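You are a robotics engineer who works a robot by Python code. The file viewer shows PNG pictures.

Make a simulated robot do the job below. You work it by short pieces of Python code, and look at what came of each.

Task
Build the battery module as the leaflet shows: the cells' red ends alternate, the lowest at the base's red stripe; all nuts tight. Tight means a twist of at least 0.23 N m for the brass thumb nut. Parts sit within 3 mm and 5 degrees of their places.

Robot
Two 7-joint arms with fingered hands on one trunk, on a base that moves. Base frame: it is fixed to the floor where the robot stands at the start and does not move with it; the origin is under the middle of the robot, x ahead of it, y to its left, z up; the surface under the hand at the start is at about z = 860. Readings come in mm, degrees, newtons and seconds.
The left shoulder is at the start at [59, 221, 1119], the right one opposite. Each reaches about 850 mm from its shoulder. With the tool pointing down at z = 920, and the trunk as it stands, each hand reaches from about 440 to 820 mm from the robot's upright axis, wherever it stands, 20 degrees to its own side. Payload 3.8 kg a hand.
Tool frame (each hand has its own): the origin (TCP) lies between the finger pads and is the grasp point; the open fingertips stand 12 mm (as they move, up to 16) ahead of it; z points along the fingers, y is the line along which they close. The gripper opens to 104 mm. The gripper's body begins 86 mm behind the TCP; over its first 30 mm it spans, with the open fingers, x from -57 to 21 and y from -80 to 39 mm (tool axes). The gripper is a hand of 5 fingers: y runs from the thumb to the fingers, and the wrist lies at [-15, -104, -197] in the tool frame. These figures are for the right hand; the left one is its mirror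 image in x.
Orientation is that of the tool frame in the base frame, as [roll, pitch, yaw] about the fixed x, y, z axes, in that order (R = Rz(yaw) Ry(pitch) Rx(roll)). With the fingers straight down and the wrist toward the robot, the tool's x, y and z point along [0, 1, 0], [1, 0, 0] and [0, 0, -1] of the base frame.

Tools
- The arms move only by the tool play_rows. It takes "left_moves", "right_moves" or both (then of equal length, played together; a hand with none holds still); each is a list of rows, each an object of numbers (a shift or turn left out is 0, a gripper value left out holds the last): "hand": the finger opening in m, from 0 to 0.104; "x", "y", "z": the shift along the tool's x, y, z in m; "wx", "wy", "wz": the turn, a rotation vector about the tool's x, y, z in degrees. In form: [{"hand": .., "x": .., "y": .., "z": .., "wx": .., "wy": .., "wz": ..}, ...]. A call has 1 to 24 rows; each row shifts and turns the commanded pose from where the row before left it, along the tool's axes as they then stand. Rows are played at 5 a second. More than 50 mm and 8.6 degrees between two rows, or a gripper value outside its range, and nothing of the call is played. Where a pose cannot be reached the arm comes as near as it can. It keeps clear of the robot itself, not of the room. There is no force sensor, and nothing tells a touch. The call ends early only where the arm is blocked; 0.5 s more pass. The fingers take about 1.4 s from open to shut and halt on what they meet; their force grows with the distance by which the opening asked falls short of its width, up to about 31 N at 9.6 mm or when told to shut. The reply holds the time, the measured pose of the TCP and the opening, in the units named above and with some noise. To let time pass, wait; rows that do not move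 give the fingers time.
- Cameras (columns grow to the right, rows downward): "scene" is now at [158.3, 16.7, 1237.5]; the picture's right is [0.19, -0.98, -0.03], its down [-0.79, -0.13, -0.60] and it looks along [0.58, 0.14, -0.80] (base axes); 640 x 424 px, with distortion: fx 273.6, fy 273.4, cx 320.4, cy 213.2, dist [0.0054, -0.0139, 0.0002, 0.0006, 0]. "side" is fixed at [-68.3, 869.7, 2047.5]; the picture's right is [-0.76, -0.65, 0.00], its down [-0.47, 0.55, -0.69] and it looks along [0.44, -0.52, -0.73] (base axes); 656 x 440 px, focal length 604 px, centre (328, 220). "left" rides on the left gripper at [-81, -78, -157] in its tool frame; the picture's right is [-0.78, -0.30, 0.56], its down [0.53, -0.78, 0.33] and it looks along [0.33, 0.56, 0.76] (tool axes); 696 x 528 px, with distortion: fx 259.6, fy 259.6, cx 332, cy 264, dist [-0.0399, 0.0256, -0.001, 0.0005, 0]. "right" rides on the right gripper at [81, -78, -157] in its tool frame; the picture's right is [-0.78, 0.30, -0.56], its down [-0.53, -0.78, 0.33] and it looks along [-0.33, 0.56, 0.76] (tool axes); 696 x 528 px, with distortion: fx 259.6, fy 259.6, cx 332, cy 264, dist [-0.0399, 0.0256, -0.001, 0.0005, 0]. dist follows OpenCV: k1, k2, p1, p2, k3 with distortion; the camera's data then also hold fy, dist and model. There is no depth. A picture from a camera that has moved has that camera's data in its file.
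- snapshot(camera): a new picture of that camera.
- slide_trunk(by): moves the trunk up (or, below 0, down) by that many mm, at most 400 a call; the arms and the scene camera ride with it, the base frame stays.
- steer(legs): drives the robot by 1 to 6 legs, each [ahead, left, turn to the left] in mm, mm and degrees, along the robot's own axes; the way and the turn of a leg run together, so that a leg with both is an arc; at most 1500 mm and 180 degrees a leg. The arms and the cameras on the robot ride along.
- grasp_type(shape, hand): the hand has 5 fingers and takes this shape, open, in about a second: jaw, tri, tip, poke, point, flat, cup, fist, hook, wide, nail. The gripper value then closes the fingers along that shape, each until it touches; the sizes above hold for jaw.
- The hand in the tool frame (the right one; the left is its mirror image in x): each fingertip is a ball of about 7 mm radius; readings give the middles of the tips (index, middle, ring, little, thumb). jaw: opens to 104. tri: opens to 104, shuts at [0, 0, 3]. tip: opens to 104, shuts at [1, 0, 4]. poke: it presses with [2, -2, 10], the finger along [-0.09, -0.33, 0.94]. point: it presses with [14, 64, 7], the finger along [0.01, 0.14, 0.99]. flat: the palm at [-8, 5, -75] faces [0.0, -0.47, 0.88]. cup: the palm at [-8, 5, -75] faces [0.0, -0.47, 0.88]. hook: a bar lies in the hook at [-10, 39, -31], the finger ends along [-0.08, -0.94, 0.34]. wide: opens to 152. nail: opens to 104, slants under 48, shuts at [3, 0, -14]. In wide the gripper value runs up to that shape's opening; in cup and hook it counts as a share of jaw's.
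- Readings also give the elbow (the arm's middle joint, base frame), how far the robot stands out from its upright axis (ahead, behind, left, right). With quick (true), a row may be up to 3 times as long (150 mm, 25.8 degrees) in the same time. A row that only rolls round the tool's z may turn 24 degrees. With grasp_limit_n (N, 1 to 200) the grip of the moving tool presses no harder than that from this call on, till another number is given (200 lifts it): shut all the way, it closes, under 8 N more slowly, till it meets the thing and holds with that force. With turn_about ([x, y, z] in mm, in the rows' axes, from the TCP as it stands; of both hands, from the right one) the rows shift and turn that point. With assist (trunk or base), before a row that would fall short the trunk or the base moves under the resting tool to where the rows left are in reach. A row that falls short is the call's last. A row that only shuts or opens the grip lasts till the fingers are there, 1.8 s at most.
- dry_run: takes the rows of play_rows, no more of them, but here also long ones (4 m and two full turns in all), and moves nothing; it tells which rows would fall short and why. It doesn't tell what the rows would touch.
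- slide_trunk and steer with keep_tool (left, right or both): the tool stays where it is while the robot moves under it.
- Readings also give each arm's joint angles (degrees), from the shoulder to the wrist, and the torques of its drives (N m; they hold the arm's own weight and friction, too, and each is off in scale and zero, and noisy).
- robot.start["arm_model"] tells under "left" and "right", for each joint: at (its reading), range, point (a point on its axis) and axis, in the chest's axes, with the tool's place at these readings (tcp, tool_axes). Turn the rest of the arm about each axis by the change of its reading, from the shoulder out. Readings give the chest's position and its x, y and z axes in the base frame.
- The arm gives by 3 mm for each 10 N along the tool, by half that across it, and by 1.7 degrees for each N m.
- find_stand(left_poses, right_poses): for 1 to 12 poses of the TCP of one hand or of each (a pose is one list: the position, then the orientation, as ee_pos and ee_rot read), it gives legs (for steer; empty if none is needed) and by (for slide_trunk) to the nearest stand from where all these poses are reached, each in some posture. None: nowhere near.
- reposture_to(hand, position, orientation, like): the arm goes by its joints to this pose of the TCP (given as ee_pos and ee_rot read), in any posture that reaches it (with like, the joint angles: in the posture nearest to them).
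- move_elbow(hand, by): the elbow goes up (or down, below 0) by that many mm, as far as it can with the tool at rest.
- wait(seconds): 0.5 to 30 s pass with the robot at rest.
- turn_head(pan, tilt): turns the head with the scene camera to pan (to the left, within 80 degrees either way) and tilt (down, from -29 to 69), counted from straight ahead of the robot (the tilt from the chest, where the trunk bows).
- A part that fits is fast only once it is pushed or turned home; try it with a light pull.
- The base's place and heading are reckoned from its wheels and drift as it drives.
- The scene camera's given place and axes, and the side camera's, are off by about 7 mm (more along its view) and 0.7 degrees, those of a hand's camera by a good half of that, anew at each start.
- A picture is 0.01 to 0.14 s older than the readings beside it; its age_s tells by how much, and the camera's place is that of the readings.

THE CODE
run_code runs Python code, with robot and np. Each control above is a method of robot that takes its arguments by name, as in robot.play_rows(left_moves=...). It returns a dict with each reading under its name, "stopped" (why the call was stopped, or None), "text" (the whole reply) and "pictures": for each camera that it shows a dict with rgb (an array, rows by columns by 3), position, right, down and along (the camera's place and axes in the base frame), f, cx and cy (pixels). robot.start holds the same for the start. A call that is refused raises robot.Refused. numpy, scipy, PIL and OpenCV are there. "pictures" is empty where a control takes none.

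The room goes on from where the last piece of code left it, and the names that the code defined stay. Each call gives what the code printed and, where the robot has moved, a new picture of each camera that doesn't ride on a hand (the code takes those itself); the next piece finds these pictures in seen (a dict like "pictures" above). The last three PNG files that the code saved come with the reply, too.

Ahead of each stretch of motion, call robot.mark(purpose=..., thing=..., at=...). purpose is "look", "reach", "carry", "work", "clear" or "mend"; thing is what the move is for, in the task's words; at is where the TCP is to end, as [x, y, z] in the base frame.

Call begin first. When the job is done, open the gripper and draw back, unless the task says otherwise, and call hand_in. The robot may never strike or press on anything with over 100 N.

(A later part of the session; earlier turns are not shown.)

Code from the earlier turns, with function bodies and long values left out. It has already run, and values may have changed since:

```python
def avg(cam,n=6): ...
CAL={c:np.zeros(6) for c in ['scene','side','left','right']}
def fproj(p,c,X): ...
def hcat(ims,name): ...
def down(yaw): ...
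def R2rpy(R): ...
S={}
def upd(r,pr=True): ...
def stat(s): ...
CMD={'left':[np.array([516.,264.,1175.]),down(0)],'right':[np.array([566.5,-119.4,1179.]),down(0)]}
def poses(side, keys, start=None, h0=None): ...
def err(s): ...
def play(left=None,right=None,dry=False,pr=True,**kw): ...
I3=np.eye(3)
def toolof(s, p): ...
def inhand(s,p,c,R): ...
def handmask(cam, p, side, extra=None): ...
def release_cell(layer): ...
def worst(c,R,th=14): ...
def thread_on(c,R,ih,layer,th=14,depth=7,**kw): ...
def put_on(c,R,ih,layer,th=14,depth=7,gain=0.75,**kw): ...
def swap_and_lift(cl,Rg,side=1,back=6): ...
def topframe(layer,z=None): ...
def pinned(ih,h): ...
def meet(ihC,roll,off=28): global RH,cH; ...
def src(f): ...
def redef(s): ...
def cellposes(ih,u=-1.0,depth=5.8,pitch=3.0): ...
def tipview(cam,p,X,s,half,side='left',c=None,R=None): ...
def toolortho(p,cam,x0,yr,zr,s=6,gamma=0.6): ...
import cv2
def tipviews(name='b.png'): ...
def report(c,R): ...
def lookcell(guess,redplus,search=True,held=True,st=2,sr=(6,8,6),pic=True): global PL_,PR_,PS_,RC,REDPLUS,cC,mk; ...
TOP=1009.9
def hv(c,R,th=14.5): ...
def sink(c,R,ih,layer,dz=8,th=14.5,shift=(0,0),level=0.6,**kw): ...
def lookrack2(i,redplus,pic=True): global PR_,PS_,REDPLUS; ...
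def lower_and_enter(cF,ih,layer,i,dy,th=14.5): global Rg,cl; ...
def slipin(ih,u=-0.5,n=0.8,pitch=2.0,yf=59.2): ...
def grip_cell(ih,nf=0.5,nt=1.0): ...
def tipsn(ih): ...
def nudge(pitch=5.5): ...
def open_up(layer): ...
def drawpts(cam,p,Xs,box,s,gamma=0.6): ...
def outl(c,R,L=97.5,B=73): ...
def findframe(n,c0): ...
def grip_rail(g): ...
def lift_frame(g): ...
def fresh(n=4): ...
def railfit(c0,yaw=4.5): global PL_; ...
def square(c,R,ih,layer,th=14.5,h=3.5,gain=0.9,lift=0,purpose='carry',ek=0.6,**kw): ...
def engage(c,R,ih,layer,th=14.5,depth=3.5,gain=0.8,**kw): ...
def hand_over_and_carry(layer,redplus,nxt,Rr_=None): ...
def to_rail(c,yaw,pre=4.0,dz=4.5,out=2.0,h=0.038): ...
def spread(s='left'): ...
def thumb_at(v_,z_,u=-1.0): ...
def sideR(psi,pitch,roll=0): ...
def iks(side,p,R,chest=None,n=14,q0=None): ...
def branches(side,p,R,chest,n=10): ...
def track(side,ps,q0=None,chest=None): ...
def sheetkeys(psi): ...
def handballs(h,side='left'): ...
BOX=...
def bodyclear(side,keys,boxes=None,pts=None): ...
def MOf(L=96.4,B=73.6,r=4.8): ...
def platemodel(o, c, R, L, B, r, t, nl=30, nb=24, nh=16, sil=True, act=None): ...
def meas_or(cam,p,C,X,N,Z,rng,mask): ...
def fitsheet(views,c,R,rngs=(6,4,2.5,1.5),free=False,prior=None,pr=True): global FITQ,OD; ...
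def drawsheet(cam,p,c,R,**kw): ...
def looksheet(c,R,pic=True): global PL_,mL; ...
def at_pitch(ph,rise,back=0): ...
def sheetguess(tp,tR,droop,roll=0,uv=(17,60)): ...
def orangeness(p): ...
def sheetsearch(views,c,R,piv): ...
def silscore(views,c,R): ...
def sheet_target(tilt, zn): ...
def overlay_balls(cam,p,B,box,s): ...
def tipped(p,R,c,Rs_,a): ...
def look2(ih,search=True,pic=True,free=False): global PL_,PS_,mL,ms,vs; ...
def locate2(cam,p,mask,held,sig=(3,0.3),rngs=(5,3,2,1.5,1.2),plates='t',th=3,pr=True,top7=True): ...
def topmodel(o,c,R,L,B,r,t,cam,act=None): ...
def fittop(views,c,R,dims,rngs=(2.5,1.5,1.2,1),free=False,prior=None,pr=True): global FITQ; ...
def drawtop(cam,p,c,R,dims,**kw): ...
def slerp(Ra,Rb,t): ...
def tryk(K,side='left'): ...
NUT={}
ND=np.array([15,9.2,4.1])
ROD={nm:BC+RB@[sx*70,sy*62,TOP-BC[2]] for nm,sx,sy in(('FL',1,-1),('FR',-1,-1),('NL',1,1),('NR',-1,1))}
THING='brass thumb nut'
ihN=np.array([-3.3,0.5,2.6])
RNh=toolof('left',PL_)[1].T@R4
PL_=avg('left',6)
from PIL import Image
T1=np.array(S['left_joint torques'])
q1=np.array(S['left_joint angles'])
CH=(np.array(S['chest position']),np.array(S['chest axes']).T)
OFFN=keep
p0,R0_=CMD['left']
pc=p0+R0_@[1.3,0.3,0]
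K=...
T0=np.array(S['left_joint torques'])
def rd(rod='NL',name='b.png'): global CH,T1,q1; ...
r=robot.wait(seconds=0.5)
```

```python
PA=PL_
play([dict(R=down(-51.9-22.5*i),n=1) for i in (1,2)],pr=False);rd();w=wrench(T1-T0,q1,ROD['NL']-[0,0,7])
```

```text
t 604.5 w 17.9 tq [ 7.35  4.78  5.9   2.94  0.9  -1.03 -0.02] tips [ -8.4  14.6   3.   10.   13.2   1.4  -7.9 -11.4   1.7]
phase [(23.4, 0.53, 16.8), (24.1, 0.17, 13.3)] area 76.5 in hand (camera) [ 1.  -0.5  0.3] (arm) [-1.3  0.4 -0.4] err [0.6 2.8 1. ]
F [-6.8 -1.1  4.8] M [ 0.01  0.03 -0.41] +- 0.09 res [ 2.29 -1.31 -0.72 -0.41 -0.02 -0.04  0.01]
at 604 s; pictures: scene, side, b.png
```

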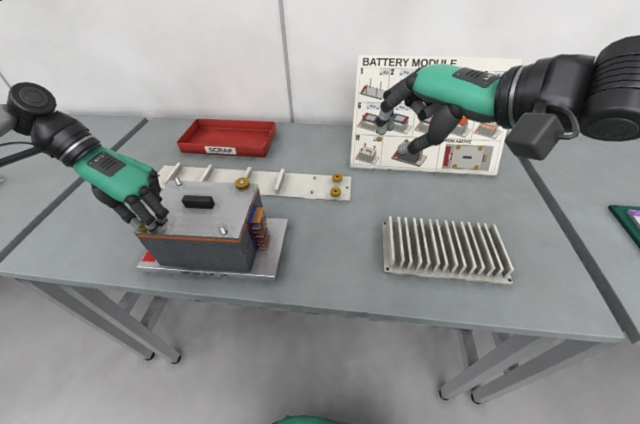

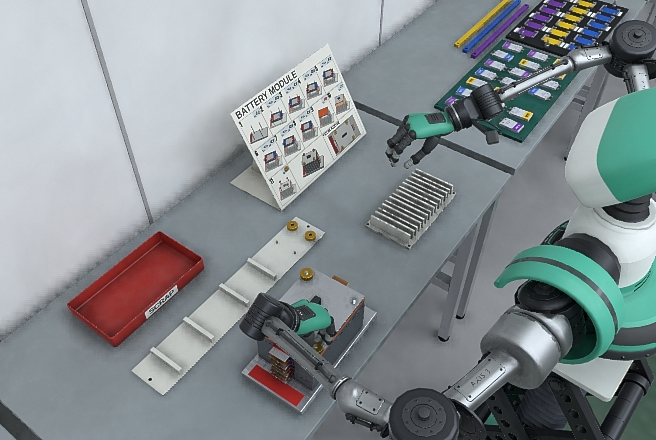

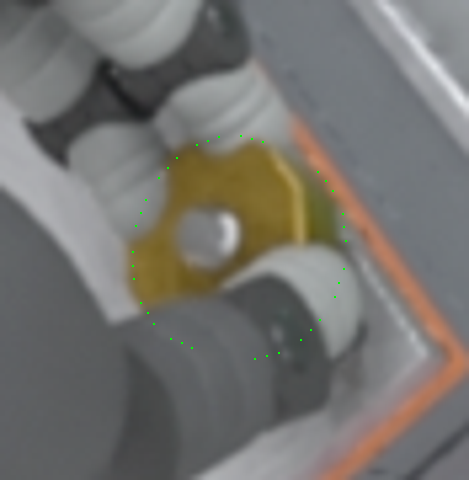

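```python
PB=PL_
ims=[]
for p in (PA,PB):
    c1,a=axisc(p,'NL',-4.0)
    g=np.arange(-20,20,1/14);X,Y=np.meshgrid(g,g);P=c1+np.stack([X,-Y,0*X],-1)
    uv=fproj(p,p.get('C',CAL['left']),P.reshape(-1,3)).astype(np.float32).reshape(len(g),len(g),2)
    v=cv2.remap(p['rgb'].astype(np.float32),uv[...,0],uv[...,1],cv2.INTER_LANCZOS4);v=np.clip((v-60)*1.9,0,255).astype(np.uint8)
    for a in range(0,360,30):
        cv2.circle(v,(int(280+14*17.5*np.cos(np.radians(a))),int(280-14*17.5*np.sin(np.radians(a)))),3,(255,0,0),-1)
    ims.append(v)
Image.fromarray(np.hstack(ims)).save('a.png')
```

```text
at 604 s; pictures: a.png
```

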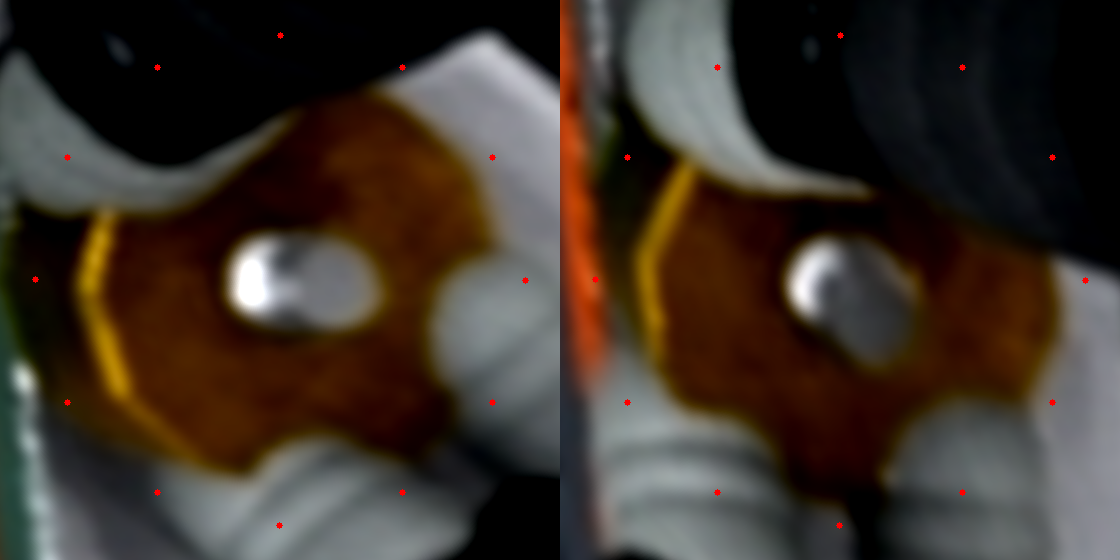

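```python
TB=T1.copy()
play([dict(R=down(-96.9-15),n=1)],pr=False);rd();w=wrench(T1-TB,q1,ROD['NL']-[0,0,7])
def topv(p,rod='NL',zt=-4.0):
    c1,a=axisc(p,rod,zt)
    g=np.arange(-20,20,1/14);X,Y=np.meshgrid(g,g);P=c1+np.stack([X,-Y,0*X],-1)
    uv=fproj(p,p.get('C',CAL['left']),P.reshape(-1,3)).astype(np.float32).reshape(len(g),len(g),2)
    v=cv2.remap(p['rgb'].astype(np.float32),uv[...,0],uv[...,1],cv2.INTER_LANCZOS4);v=np.clip((v-40)*1.6,0,255).astype(np.uint8)
    for a in range(0,360,30):
        cv2.circle(v,(int(280+14*17.5*np.cos(np.radians(a))),int(280-14*17.5*np.sin(np.radians(a)))),3,(255,0,0),-1)
    return v
Image.fromarray(np.hstack([topv(PB),topv(PL_)])).save('a.png')
print(np.round(jac(q1,ROD['NL']-[0,0,7]),3))
```

```text
t 605.2 w 16.6 tq [ 9.53  5.73  6.03  2.47  0.44 -0.94 -0.1 ] tips [ -9.4  14.4   3.1  10.   13.2   1.4  -9.9 -10.7   1. ]
Traceback (most recent call last):
  File "code298", line 2, in <module>
    play([dict(R=down(-96.9-15),n=1)],pr=False);rd();w=wrench(T1-TB,q1,ROD['NL']-[0,0,7])
                                                ~~^^
  File "code294", line 4, in rd
    print('t',S['t'],'w',S['left_gripper_width'],'tq',T1,'tips',np.array(S['left_fingertips'])[[0,1,4]].ravel());return looknut(rod,name=name,n=4)
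                                                                                                                        ~~~~~~~^^^^^^^^^^^^^^^^^^^
TypeError: 'NoneType' object is not subscriptable
at 605 s; pictures: scene, side
```

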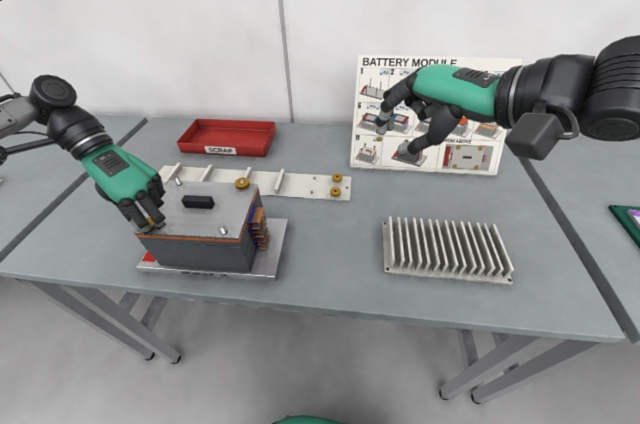

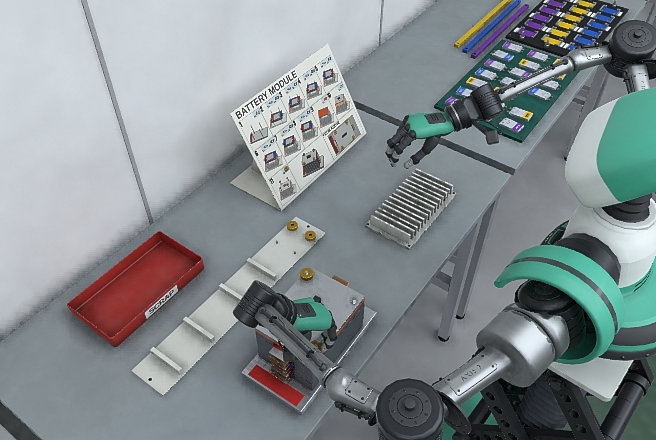

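```python
PC=PL_
def topv(p,rod='NL',zt=-4.0,c1=None):
    if c1 is None:
        try: c1,a=axisc(p,rod,zt)
        except Exception: c1=ROD[rod]+[0,0,zt]
    g=np.arange(-20,20,1/14);X,Y=np.meshgrid(g,g);P=c1+np.stack([X,-Y,0*X],-1)
    uv=fproj(p,p.get('C',CAL['left']),P.reshape(-1,3)).astype(np.float32).reshape(len(g),len(g),2)
    v=cv2.remap(p['rgb'].astype(np.float32),uv[...,0],uv[...,1],cv2.INTER_LANCZOS4);v=np.clip((v-40)*1.6,0,255).astype(np.uint8)
    for a in range(0,360,30):
        cv2.circle(v,(int(280+14*17.5*np.cos(np.radians(a))),int(280-14*17.5*np.sin(np.radians(a)))),3,(255,0,0),-1)
    return v
cB=axisc(PB,'NL',-4.0)[0]
Image.fromarray(np.hstack([topv(PB),topv(PC,c1=cB)])).save('a.png')
print(np.round(jac(q1,ROD['NL']-[0,0,7]),3));print(err('left')[0]@CMD['left'][1])
```

```text
[[ 0.25  0.    0.34  0.   -1.    0.  ]
 [-0.16  0.41  0.07  0.41  0.    0.91]
 [ 0.23 -0.01  0.32 -0.14 -0.99  0.06]
 [-0.1  -0.29  0.02 -0.09 -0.05 -0.99]
 [-0.02 -0.2   0.1  -0.99  0.13  0.08]
 [ 0.22 -0.04 -0.04 -0.06 -0.81  0.59]
 [-0.04  0.    0.01  0.23  0.56  0.8 ]]
[1.15 2.78 1.1 ]
at 605 s; pictures: a.png
```

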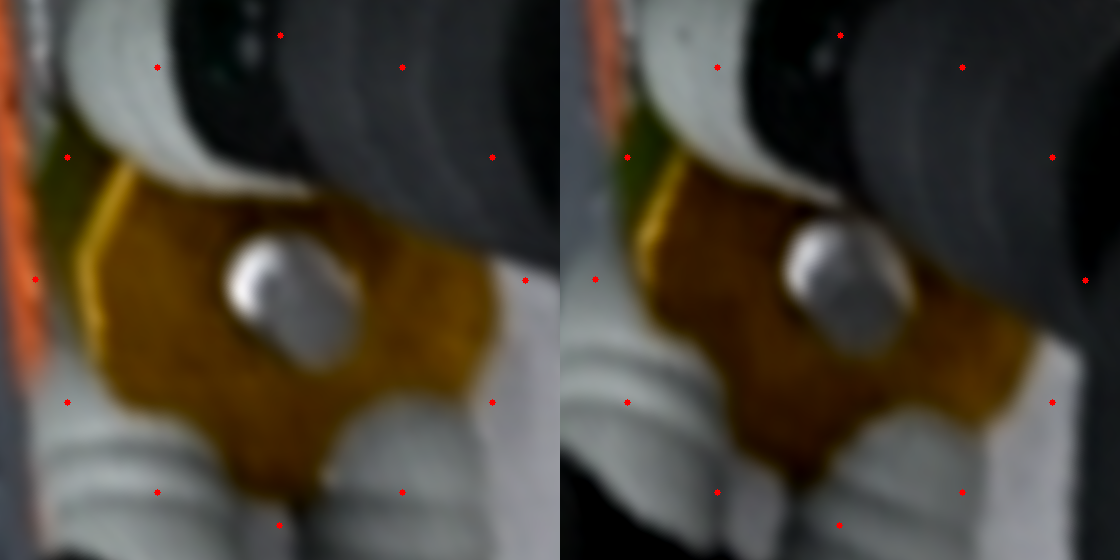

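```python
w=letgo('NL')
o,ih,im=looknut('NL')
```

```text
left [367.2, 398.7, 1005.6] [179.9, 0.2, -21.9] w 41.8 q [68.2, 81.3, -70.2, 89.6, 122.3, -95.1, -103.8] tq [9.7, 5.74, 6.31, 2.09, 0.24, -0.26, -0.02] tips [[-9.5, 27.9, 3.8], [8.9, 27.1, 3.3], [23.8, -7.5, -56.4], [36.7, -8.0, -62.4], [0.2, -28.9, 3.3]]
F [-2.4 -0.3  1.1] M [-0.01  0.   -0.22] +- 0.09 res [ 0.06 -0.16 -0.05 -0.17  0.01 -0.01 -0.  ]
phase [(20.9, 0.17, 15.3), (22.1, 0.19, 13.2)] area 75.4 in hand (camera) [ 2.3 -3.1 -2.1] (arm) [ 0.9  0.1 -0.3] err [-0.8  3.2  1.1]
at 607 s; pictures: scene, side, a.png
```

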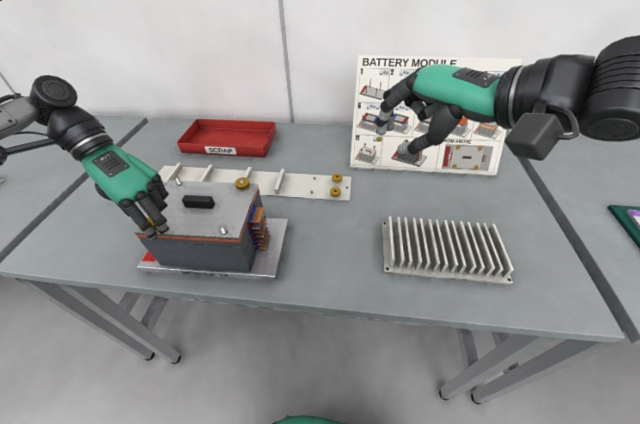

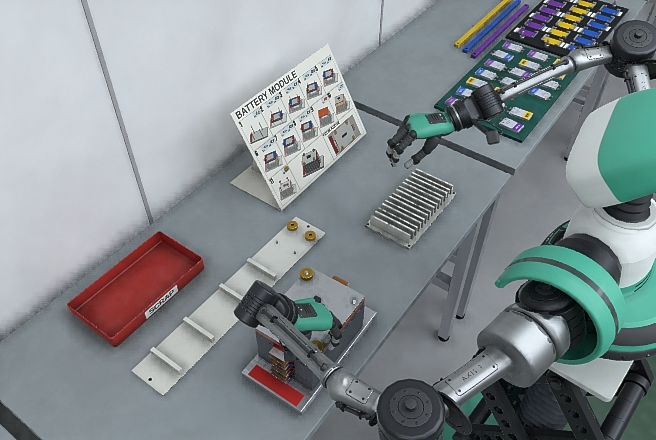

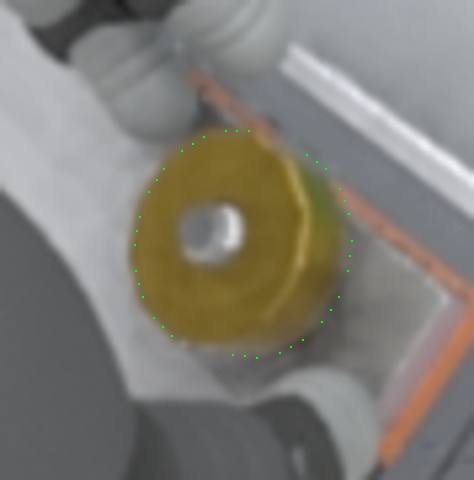

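```python
K=windto('NL',-111.9,-14,-3.2,(-3.0,0.0,0))
keep=OFFN.copy();OFFN=np.array([-3.0,0.0,0]);K+=[npose('NL',-24,TOP-3.3,h=0.038)];OFFN=keep
print(len(K),maxstep(K))
play(K,pr=False);stat('left')
o,ih,im=looknut('NL');PA=PL_
```

```text
6 (np.float64(0.7), np.float64(19.6))
left [367.9, 399.2, 1005.5] [179.9, 0.0, 65.9] w 34.6 q [58.5, 110.2, -70.9, 122.9, 102.2, -36.4, -15.8] tq [4.1, 6.18, 5.65, 1.0, -0.14, 0.4, -0.12] tips [[-8.6, 25.2, 4.0], [7.8, 25.4, 4.0], [24.2, -7.3, -56.1], [36.7, -8.0, -62.4], [-0.6, -25.1, 2.8]]
phase [(21.6, 0.12, 15.6), (20.8, 0.17, 13.4)] area 75.9 in hand (camera) [ 1.1 -0.1  0.2] (arm) [-0.8  0.5 -0.4] err [-2.2 -0.5  1.1]
at 609 s; pictures: scene, side, a.png
```

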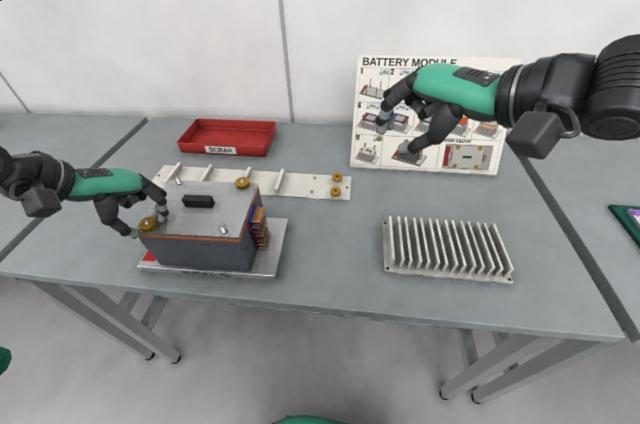

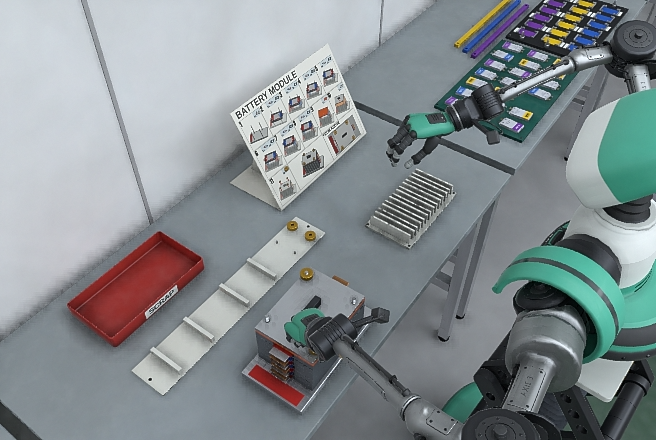

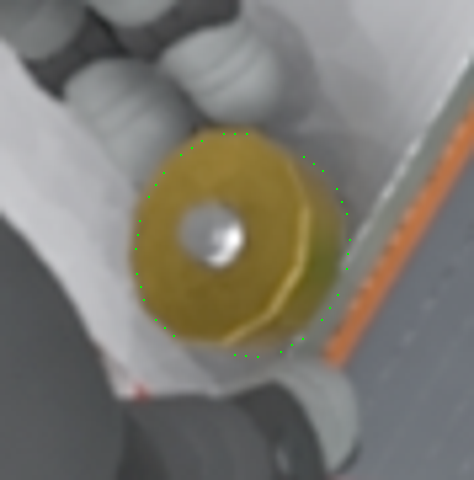

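```python
def firm(y0,ang=45,F=25,sh=(0.3,0),dz=-1.0):
    p0,R0_=CMD['left'];pc=p0+R0_@np.r_[sh,0];n=int(np.ceil(ang/23.5))
    K=[dict(p=pc,h=0.028,n=1),dict(p=pc+[0,0,dz/2],h=0.012,n=1),dict(p=pc+[0,0,dz],h=0.0,n=1)]+[dict(R=down(y0-ang*i/n),n=1) for i in range(1,n+1)]
    play(K,grasp_limit_n=F,pr=False)
def rd(rod='NL',name='b.png',c1=None):
    global T1,q1,CH,PL_
    T1=np.array(S['left_joint torques']);q1=np.array(S['left_joint angles']);CH=(np.array(S['chest position']),np.array(S['chest axes']).T)
    print('t',S['t'],'w',S['left_gripper_width'],'tq',T1,'tips',np.array(S['left_fingertips'])[[0,1,4]].ravel(),'err',(err('left')[0]@CMD['left'][1]).round(1),'z',S['left_ee_pos'][2])
    try: return looknut(rod,name=name,n=4)
    except Exception as e: print('no centre');Image.fromarray(topv(PL_,rod)).save(name)
firm(-24);rd();Image.fromarray(np.hstack([topv(PA),topv(PL_)])).save('a.png')
```

```text
t 610.8 w 13.4 tq [ 2.47  4.22  1.94  6.59  1.35 -2.87  0.4 ] tips [-10.4  18.3   4.3   9.7   0.3  -3.1 -15.8  -7.8   0.2] err [ 4.2  0.2 -1.7] z 1007.3
no centre
at 611 s; pictures: scene, side, b.png, a.png
```

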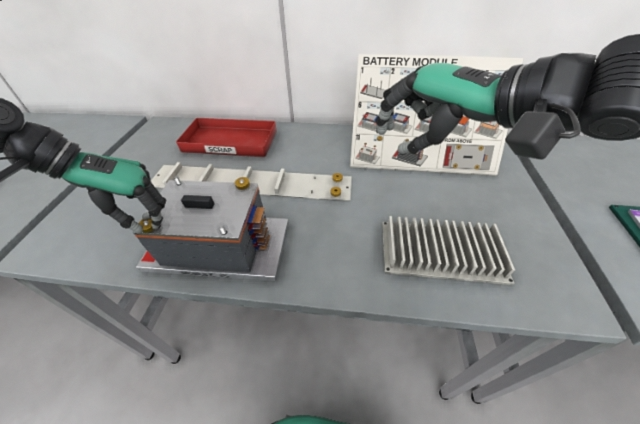

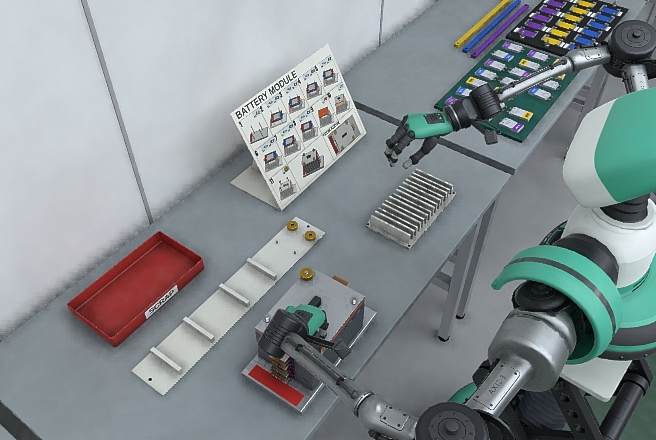

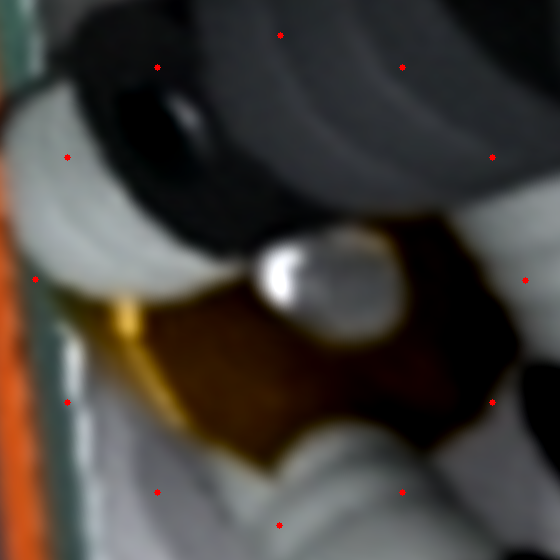

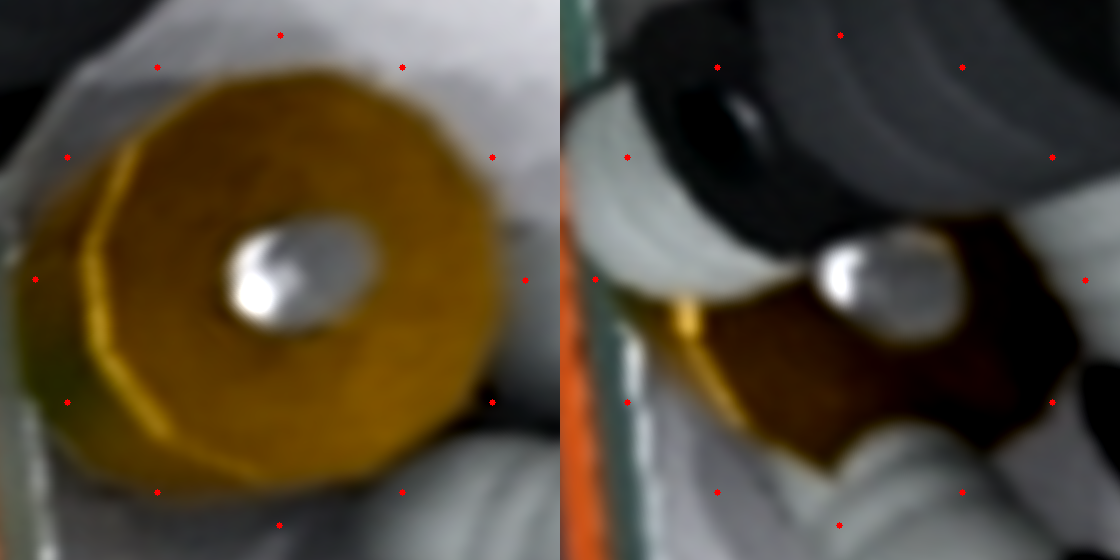

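```python
robot.mark(purpose='clear',thing=THING,at=[370,401,1020])
w=wrench(T1-np.array([7.1,7.29,6.63,0.88,0.07,-0.15,-0.12]),q1,ROD['NL']-[0,0,7])
p0,R0_=CMD['left']
play([dict(p=p0+R0_@[2,0,-4],h=0.040,n=1),dict(p=p0+R0_@[3,0,-10],h=0.044,n=1),dict(p=p0+R0_@[1,0,-15],h=0.044,n=1)],pr=False);stat('left')
w=wrench(T1-np.array(S['left_joint torques']),q1,ROD['NL']-[0,0,7])
o,ih,im=looknut('NL')
```

```text
F [-11.  -10.1  -5.8] M [ 0.04  0.01 -0.01] +- 0.09 res [ 0.08 -0.09  0.27  0.52 -0.07 -0.    0.01]
left [368.8, 415.4, 1011.9] [-179.3, -0.1, 22.0] w 42.7 q [65.2, 97.5, -70.8, 103.1, 125.9, -66.6, -71.9] tq [9.34, -2.11, 9.5, 11.58, 5.92, -0.75, 0.46] tips [[-9.7, 33.2, 4.1], [10.1, 16.8, 0.0], [25.4, -8.0, -55.1], [36.2, -8.1, -62.2], [0.8, -32.3, 3.6]]
F [-10.   15.6 -14.8] M [0.04 0.03 0.39] +- 0.09 res [ 0.68 -0.91  0.22  0.26 -0.09 -0.03  0.02]
phase [(14.3, 0.09, 14.8), (18.3, 0.12, 13.2)] area 78.5 in hand (camera) [-6.7 12.8  4.8] (arm) [-7.1 15.6  5.8] err [  3.7 -13.2   8.9]
at 612 s; pictures: scene, side, a.png
```

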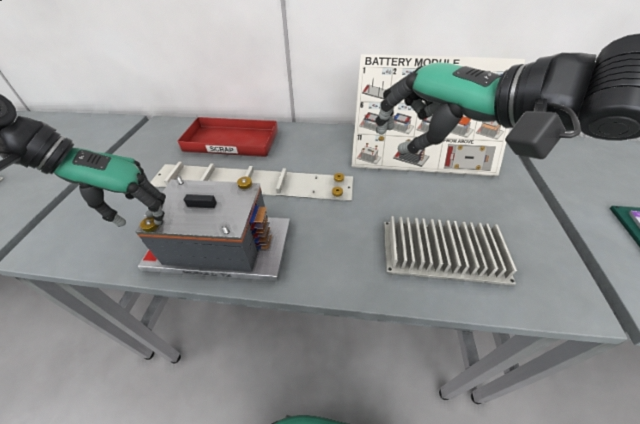

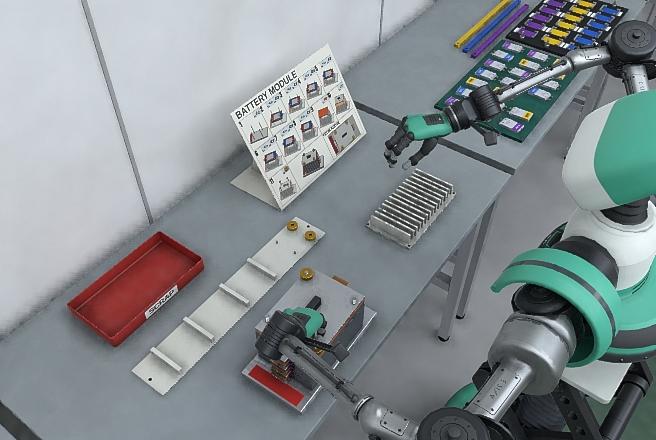

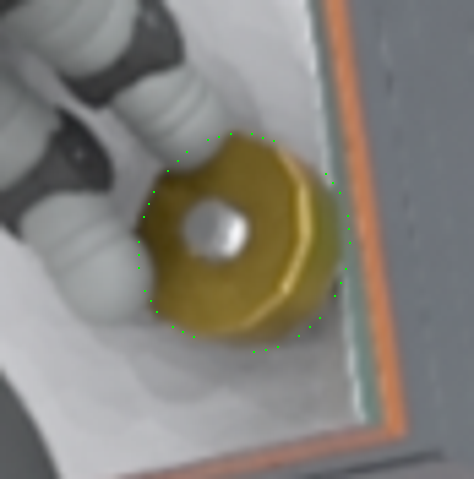

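```python
robot.mark(purpose='mend',thing=THING,at=[380,410,1024])
p0,R0_=CMD['left']
play([dict(p=p0+R0_@[7,-4,0],n=1),dict(p=p0+R0_@[13,-4,-3],n=1)],pr=False);stat('left')
w=wrench(T1-np.array(S['left_joint torques']),q1,ROD['NL']-[0,0,7])
o,ih,im=looknut('NL')
```

```text
left [378.6, 410.3, 1023.5] [179.9, 0.1, 20.9] w 45.5 q [65.8, 95.4, -69.6, 100.3, 126.7, -69.0, -72.6] tq [6.84, 6.48, 6.9, 1.26, 0.43, 0.1, -0.08] tips [[-8.4, 29.1, 3.7], [7.7, 29.4, 3.6], [25.4, -8.0, -55.1], [35.0, -8.9, -62.2], [-0.1, -29.0, 3.1]]
F [-12.1  -8.3  -5.7] M [ 0.05  0.01 -0.04] +- 0.09 res [ 0.56 -0.19  0.21  0.65 -0.09 -0.    0.02]
phase [(16.1, 0.13, 15.5), (17.8, 0.11, 13.3)] area 71.8 in hand (camera) [-12.5   4.8  17.1] (arm) [-14.1   7.4  17.6] err [-2.2 -1.1  0.1]
at 613 s; pictures: scene, side, a.png
```

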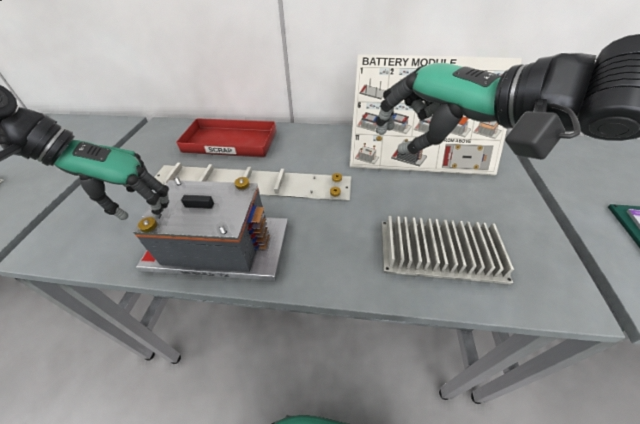

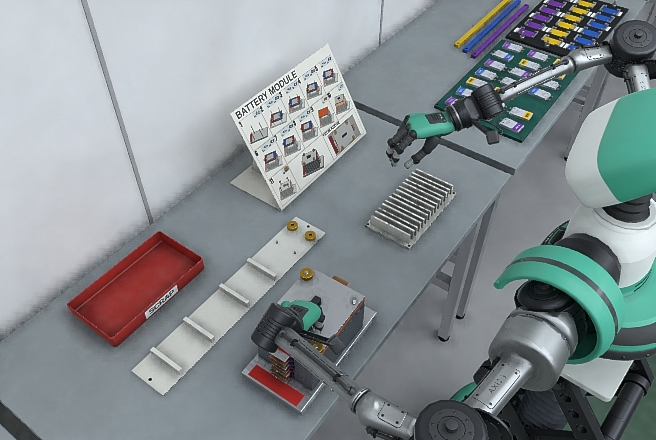

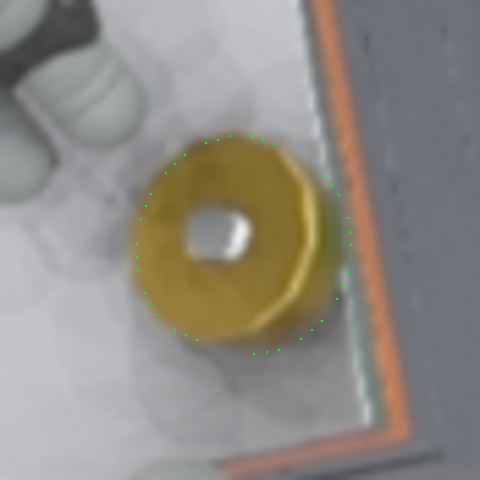

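```python
Tf=np.array(S['left_joint torques'])
w=wrench(np.array([9.34,-2.11,9.5,11.58,5.92,-0.75,0.46])-Tf,np.array([65.2,97.5,-70.8,103.1,125.9,-66.6,-71.9]),ROD['NL']-[0,0,7])
w=wrench(np.array([1.09,-3.77,1.17,14.15,4.38,-2.69,0.5])-Tf,np.array([64.5,98.3,-70.6,103.5,126.8,-64.4,-72.4]),ROD['NL']-[0,0,7])
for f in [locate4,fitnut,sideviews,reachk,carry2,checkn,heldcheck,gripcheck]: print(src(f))
```

```text
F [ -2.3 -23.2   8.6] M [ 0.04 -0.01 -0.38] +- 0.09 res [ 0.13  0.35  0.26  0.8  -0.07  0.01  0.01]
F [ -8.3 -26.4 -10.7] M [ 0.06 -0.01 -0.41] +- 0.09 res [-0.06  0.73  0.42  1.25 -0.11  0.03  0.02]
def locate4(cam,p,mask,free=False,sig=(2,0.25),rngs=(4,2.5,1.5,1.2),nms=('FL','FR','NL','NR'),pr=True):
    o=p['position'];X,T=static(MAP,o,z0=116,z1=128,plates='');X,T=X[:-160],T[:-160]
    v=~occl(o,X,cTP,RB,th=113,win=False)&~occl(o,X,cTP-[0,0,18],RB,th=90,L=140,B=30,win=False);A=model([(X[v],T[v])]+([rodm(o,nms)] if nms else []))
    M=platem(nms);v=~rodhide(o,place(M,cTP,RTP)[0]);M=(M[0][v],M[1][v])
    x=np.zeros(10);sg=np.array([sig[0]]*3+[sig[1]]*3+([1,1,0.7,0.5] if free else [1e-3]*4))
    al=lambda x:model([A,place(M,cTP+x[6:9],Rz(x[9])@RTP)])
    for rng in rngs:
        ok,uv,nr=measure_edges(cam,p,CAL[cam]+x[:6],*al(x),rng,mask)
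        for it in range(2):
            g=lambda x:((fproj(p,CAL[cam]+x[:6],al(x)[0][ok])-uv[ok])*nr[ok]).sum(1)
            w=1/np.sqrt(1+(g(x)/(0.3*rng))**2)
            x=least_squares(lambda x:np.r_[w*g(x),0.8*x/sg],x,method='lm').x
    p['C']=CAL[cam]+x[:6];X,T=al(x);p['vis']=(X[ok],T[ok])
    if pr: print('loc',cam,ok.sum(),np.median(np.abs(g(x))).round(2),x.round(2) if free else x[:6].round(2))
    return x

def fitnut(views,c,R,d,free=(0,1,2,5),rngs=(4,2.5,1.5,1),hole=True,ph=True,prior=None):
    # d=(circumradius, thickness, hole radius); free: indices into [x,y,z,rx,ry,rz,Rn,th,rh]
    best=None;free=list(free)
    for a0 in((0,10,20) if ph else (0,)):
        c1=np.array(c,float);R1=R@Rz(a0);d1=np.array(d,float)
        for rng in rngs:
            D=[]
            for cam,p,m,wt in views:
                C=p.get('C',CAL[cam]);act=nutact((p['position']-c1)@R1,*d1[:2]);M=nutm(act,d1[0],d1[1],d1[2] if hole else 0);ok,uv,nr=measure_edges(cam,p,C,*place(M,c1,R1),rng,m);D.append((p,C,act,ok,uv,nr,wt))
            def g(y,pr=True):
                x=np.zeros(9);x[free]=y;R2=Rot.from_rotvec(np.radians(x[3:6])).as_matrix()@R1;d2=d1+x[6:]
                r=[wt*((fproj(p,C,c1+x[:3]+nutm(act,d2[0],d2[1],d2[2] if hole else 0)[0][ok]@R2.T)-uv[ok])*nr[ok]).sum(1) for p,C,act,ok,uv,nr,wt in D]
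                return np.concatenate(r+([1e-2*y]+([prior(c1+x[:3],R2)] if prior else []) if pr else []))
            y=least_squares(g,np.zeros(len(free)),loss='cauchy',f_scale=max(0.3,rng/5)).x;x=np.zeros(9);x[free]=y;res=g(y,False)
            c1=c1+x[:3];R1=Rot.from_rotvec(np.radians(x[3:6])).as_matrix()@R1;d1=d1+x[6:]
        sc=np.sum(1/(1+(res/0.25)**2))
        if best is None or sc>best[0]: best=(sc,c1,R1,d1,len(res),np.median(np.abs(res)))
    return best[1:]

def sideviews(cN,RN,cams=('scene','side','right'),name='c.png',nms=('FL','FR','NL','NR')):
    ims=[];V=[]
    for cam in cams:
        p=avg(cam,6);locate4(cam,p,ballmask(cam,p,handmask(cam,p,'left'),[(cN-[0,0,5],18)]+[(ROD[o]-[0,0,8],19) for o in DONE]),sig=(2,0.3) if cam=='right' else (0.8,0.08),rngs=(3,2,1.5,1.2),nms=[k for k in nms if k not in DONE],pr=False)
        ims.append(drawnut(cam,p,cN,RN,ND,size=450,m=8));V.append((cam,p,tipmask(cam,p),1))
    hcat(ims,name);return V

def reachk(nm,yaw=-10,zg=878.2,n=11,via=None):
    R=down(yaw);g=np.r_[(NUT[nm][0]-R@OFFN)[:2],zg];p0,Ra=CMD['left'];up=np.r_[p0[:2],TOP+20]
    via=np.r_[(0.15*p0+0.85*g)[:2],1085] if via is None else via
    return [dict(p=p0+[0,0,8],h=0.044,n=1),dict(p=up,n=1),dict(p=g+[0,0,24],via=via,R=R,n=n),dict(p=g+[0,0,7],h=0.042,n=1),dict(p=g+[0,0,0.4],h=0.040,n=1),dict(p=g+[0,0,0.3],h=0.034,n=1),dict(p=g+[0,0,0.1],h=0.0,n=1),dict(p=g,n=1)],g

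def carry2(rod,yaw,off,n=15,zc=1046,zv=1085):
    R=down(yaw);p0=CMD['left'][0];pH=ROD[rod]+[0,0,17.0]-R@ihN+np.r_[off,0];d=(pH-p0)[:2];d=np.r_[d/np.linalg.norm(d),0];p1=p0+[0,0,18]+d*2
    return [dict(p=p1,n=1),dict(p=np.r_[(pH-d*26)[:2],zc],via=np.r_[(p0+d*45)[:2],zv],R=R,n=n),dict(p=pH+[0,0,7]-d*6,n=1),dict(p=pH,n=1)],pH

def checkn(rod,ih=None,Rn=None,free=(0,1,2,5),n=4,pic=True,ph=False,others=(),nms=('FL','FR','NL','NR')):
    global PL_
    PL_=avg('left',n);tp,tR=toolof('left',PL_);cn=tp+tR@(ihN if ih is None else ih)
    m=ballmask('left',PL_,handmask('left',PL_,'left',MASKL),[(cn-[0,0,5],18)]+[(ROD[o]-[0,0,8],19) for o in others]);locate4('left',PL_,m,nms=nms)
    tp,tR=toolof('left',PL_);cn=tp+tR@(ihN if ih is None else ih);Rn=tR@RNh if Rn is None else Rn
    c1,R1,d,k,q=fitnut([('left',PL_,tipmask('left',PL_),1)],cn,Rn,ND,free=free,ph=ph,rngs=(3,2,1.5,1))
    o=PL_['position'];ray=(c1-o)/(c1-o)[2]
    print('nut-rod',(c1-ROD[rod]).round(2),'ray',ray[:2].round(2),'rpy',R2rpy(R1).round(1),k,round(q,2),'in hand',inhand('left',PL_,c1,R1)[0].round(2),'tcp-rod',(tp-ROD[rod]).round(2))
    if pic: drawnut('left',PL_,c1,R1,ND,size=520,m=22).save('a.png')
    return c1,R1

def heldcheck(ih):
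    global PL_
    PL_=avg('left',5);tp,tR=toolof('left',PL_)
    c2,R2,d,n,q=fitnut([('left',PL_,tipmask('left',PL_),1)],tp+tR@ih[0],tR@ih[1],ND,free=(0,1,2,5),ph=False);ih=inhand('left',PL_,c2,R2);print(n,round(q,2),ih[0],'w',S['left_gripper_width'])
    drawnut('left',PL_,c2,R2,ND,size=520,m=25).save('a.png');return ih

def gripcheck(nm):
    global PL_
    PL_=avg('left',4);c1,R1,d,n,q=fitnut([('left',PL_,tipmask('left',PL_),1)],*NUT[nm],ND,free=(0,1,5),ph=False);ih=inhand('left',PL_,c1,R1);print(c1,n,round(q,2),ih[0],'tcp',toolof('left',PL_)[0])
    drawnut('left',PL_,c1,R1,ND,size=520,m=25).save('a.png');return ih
at 613 s; pictures: none, as the robot has not moved
```

```python
DONE=['FR','NL'];print([k for k in BOX]);print(BOX.get('nutFR'))
V=[]
for cam in ('scene','side','right'):
    p=avg(cam,6);x=locate4(cam,p,ballmask(cam,p,handmask(cam,p,'left'),[(ROD[o]-[0,0,8],19) for o in DONE]),sig=(2,0.3),rngs=(3,2,1.5,1.2),nms=['FL','NR']);V.append((cam,p,tipmask(cam,p),1))
ims=[]
for r in DONE:
    c1,R1,d,k,q=fitnut(V,ROD[r]+[0,0,-4.4],I3,ND,free=(0,1,2),hole=False,ph=False);print(r,(c1-ROD[r]).round(2),k,round(q,2))
    ims+=[drawnut(cam,p,c1,R1,ND,size=300,m=8) for cam,p,_,_ in V[::2]]
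hcat(ims,'a.png')
print(NUT['nFR'][0],NUT['nNR'][0])
```

```text
['module', 'tabs', 'base', 'plate', 'handle', 'table', 'sheet', 'pad', 'nutFR']
(array([505.97, 272.01, 998.9 ]), array([[1., 0., 0.],
       [0., 1., 0.],
       [0., 0., 1.]]), [13, 13, 6.5])
loc scene 156 0.2 [-0.68 -0.35  0.04 -0.07  0.01  0.03]
loc side 196 0.2 [-0.22  0.02 -0.38 -0.01  0.   -0.  ]
loc right 135 0.22 [-1.47 -0.27 -1.81 -0.05  0.14  0.17]
FR [-0.63  0.53 -3.23] 107 0.16
NL [ 0.22  0.56 -3.39] 97 0.22
[714.08 101.74 877.73] [654.69  96.86 877.04]
at 613 s; pictures: a.png
```

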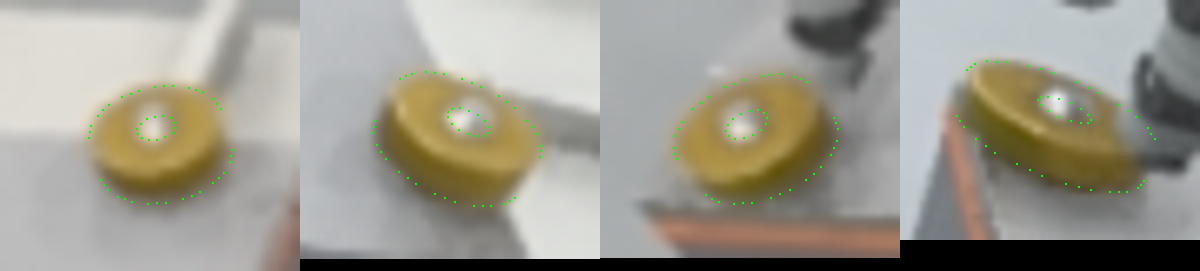

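```python
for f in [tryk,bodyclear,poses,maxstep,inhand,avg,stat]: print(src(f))
BOX['nutNL']=(ROD['NL']+[0,0,-11.0],np.eye(3),[13,13,6.5])
print(CMD['left'][0],OFFN,ihN,RNh)
```

```text
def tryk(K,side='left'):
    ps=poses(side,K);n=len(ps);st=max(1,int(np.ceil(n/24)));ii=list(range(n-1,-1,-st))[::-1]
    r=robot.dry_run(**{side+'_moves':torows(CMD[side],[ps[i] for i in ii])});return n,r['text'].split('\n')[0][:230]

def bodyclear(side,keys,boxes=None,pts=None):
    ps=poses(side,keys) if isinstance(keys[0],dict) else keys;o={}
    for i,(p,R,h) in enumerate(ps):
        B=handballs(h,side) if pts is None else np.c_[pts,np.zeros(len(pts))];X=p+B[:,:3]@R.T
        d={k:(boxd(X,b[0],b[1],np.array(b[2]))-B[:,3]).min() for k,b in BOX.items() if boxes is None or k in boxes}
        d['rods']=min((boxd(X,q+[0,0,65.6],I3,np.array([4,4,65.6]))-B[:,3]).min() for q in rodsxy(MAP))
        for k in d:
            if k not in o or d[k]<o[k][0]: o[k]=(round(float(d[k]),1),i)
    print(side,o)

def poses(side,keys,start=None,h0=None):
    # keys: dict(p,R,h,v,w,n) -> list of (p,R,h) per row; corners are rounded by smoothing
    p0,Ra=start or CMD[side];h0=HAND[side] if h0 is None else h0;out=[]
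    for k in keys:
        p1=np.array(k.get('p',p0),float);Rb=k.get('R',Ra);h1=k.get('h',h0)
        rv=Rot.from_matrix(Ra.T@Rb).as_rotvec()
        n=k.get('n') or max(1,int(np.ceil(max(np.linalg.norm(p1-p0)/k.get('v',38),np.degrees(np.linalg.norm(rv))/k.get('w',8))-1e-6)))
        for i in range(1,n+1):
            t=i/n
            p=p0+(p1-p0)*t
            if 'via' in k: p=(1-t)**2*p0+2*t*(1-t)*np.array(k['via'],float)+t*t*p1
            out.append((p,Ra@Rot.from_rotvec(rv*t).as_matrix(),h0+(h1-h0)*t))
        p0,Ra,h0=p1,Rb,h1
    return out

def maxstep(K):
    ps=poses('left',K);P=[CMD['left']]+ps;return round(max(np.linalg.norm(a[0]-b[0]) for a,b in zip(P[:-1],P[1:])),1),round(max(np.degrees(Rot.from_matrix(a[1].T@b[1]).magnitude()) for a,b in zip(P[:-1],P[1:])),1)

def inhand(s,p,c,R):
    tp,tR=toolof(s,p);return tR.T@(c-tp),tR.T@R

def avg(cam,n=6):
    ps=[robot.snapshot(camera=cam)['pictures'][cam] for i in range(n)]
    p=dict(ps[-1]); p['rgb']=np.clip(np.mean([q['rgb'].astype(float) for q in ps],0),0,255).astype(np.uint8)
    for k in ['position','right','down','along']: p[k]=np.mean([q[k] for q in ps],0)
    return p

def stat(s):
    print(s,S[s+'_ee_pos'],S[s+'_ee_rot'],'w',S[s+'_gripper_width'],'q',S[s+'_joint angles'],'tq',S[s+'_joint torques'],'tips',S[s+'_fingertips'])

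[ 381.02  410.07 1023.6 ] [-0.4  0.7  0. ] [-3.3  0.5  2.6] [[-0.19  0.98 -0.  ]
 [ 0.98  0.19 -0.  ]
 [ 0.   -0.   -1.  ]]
at 613 s; pictures: none, as the robot has not moved
```

```python
def reach2(nm,yaw=-10,n=12,zv=1085,zh=22):
    R=down(yaw);g=np.r_[(NUT[nm][0]-R@OFFN)[:2],879.4];p0,Ra=CMD['left']
    up=np.r_[p0[:2]+0.04*(g-p0)[:2],TOP+28];via=np.r_[(0.15*p0+0.85*g)[:2],zv]
    return [dict(p=up,h=0.044,n=1),dict(p=g+[0,0,zh],via=via,R=R,n=n)],g
K,g=reach2('nNR',n=13);print(g,maxstep(K),tryk(K));bodyclear('left',K)
```

```text
[654.07  97.38 879.4 ] (np.float64(50.5), np.float64(4.5)) (14, 'every row is in reach')
left {'module': (34.0, 0), 'tabs': (50.0, 0), 'base': (118.5, 11), 'plate': (83.6, 13), 'handle': (18.4, 1), 'table': (31.7, 13), 'sheet': (219.3, 3), 'pad': (222.6, 3), 'nutFR': (24.0, 5), 'nutNL': (24.4, 0), 'rods': (22.9, 5)}
at 613 s; pictures: scene, side
```

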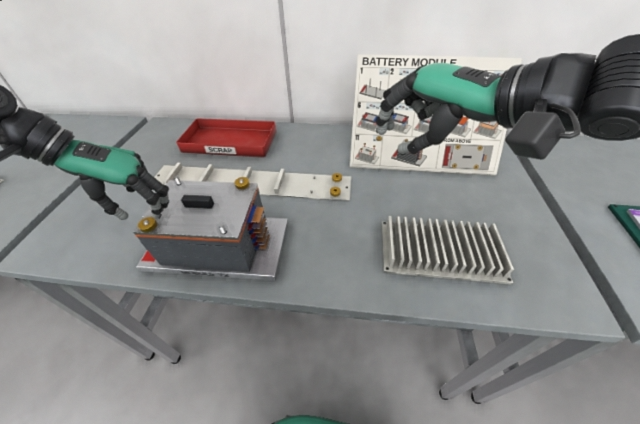

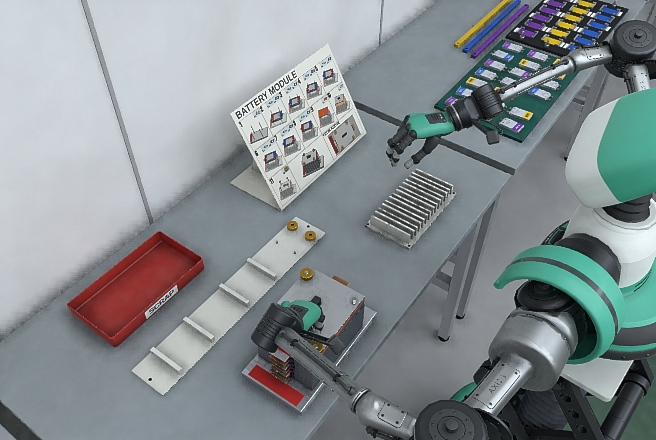

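```python
K,g=reach2('nNR',n=15);print(maxstep(K))
robot.mark(purpose='reach',thing=THING,at=g.round(1).tolist())
play(K,grasp_limit_n=15);stat('left')
ih=gripcheck('nNR');print(R2rpy(toolof('left',PL_)[1]@ih[1]))
Image.fromarray(PL_['rgb']).save('b.png')
```

```text
(np.float64(43.9), np.float64(3.9))
left t 617.7 n 16 at [653.0, 96.0, 899.7] err [-1.07 -1.38 -1.7 ] [0.08, -0.12, -0.2] w 45.5 q [71.8, 24.0, -81.2, 63.8, 50.2, -50.6, 39.0]
left [653.0, 96.0, 899.7] [179.9, -0.1, 79.8] w 45.5 q [71.8, 24.0, -81.2, 63.8, 50.2, -50.6, 39.0] tq [18.99, 0.72, 5.93, 3.62, -0.64, 0.45, -0.05] tips [[-8.4, 29.1, 3.7], [7.7, 29.4, 3.6], [25.4, -8.0, -55.1], [36.8, -8.1, -61.7], [-0.1, -29.0, 3.1]]
[653.12  95.82 877.04] 48 0.12 [ 0.07 -1.03 22.03] tcp [654.11  95.54 899.07]
[0.   0.   5.28]
at 618 s; pictures: scene, side, a.png, b.png
```

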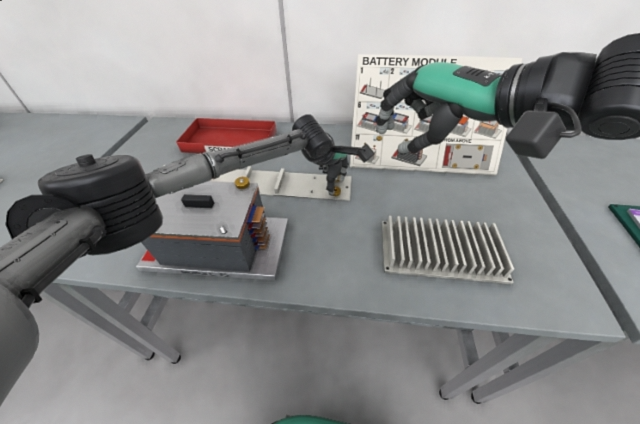

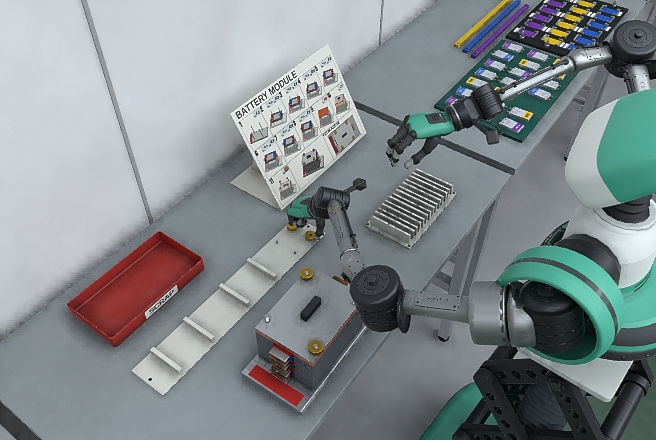

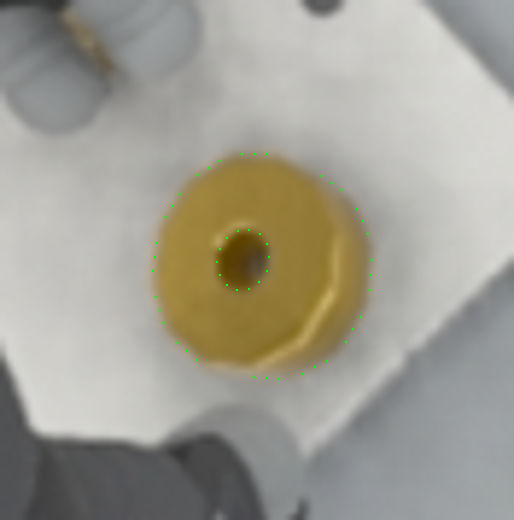

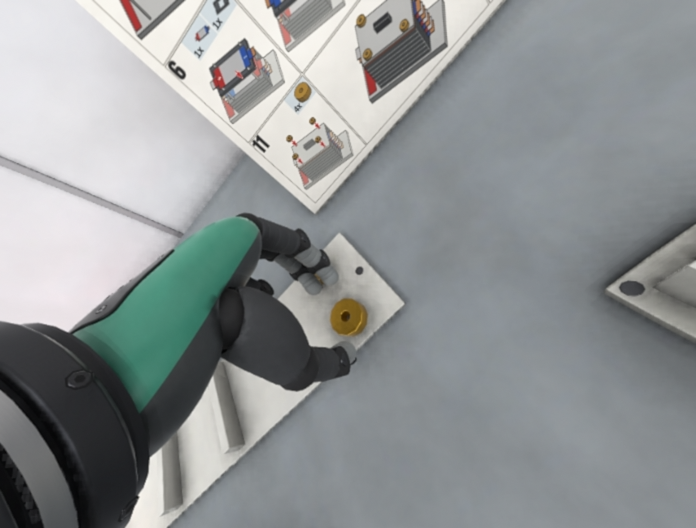

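```python
p0,R0_=CMD['left'];g=p0+R0_@[0.2,-1.2,0];g[2]=879.9
play([dict(p=g+[0,0,6],h=0.042,n=1),dict(p=g,h=0.039,n=1)]);stat('left')
ih=gripcheck('nNR')
```

```text
left t 619.0 n 2 at [653.1, 97.2, 877.6] err [ 0.17 -0.58 -2.3 ] [0.08, -0.12, -0.2] w 38.6 q [71.3, 23.1, -83.7, 61.6, 50.2, -47.6, 39.9]
left [653.1, 97.2, 877.6] [179.9, -0.1, 79.8] w 38.6 q [71.3, 23.1, -83.7, 61.6, 50.2, -47.6, 39.9] tq [18.44, 1.23, 5.75, 3.65, -0.59, 0.47, -0.07] tips [[-8.3, 25.7, 4.5], [9.1, 26.2, 4.2], [24.9, -7.1, -55.3], [36.2, -9.1, -61.1], [0.0, -27.9, 4.5]]
[652.47  95.25 877.04] 47 0.12 [-0.07 -0.31 -0.14] tcp [652.79  95.26 876.89]
at 619 s; pictures: scene, side, a.png
```

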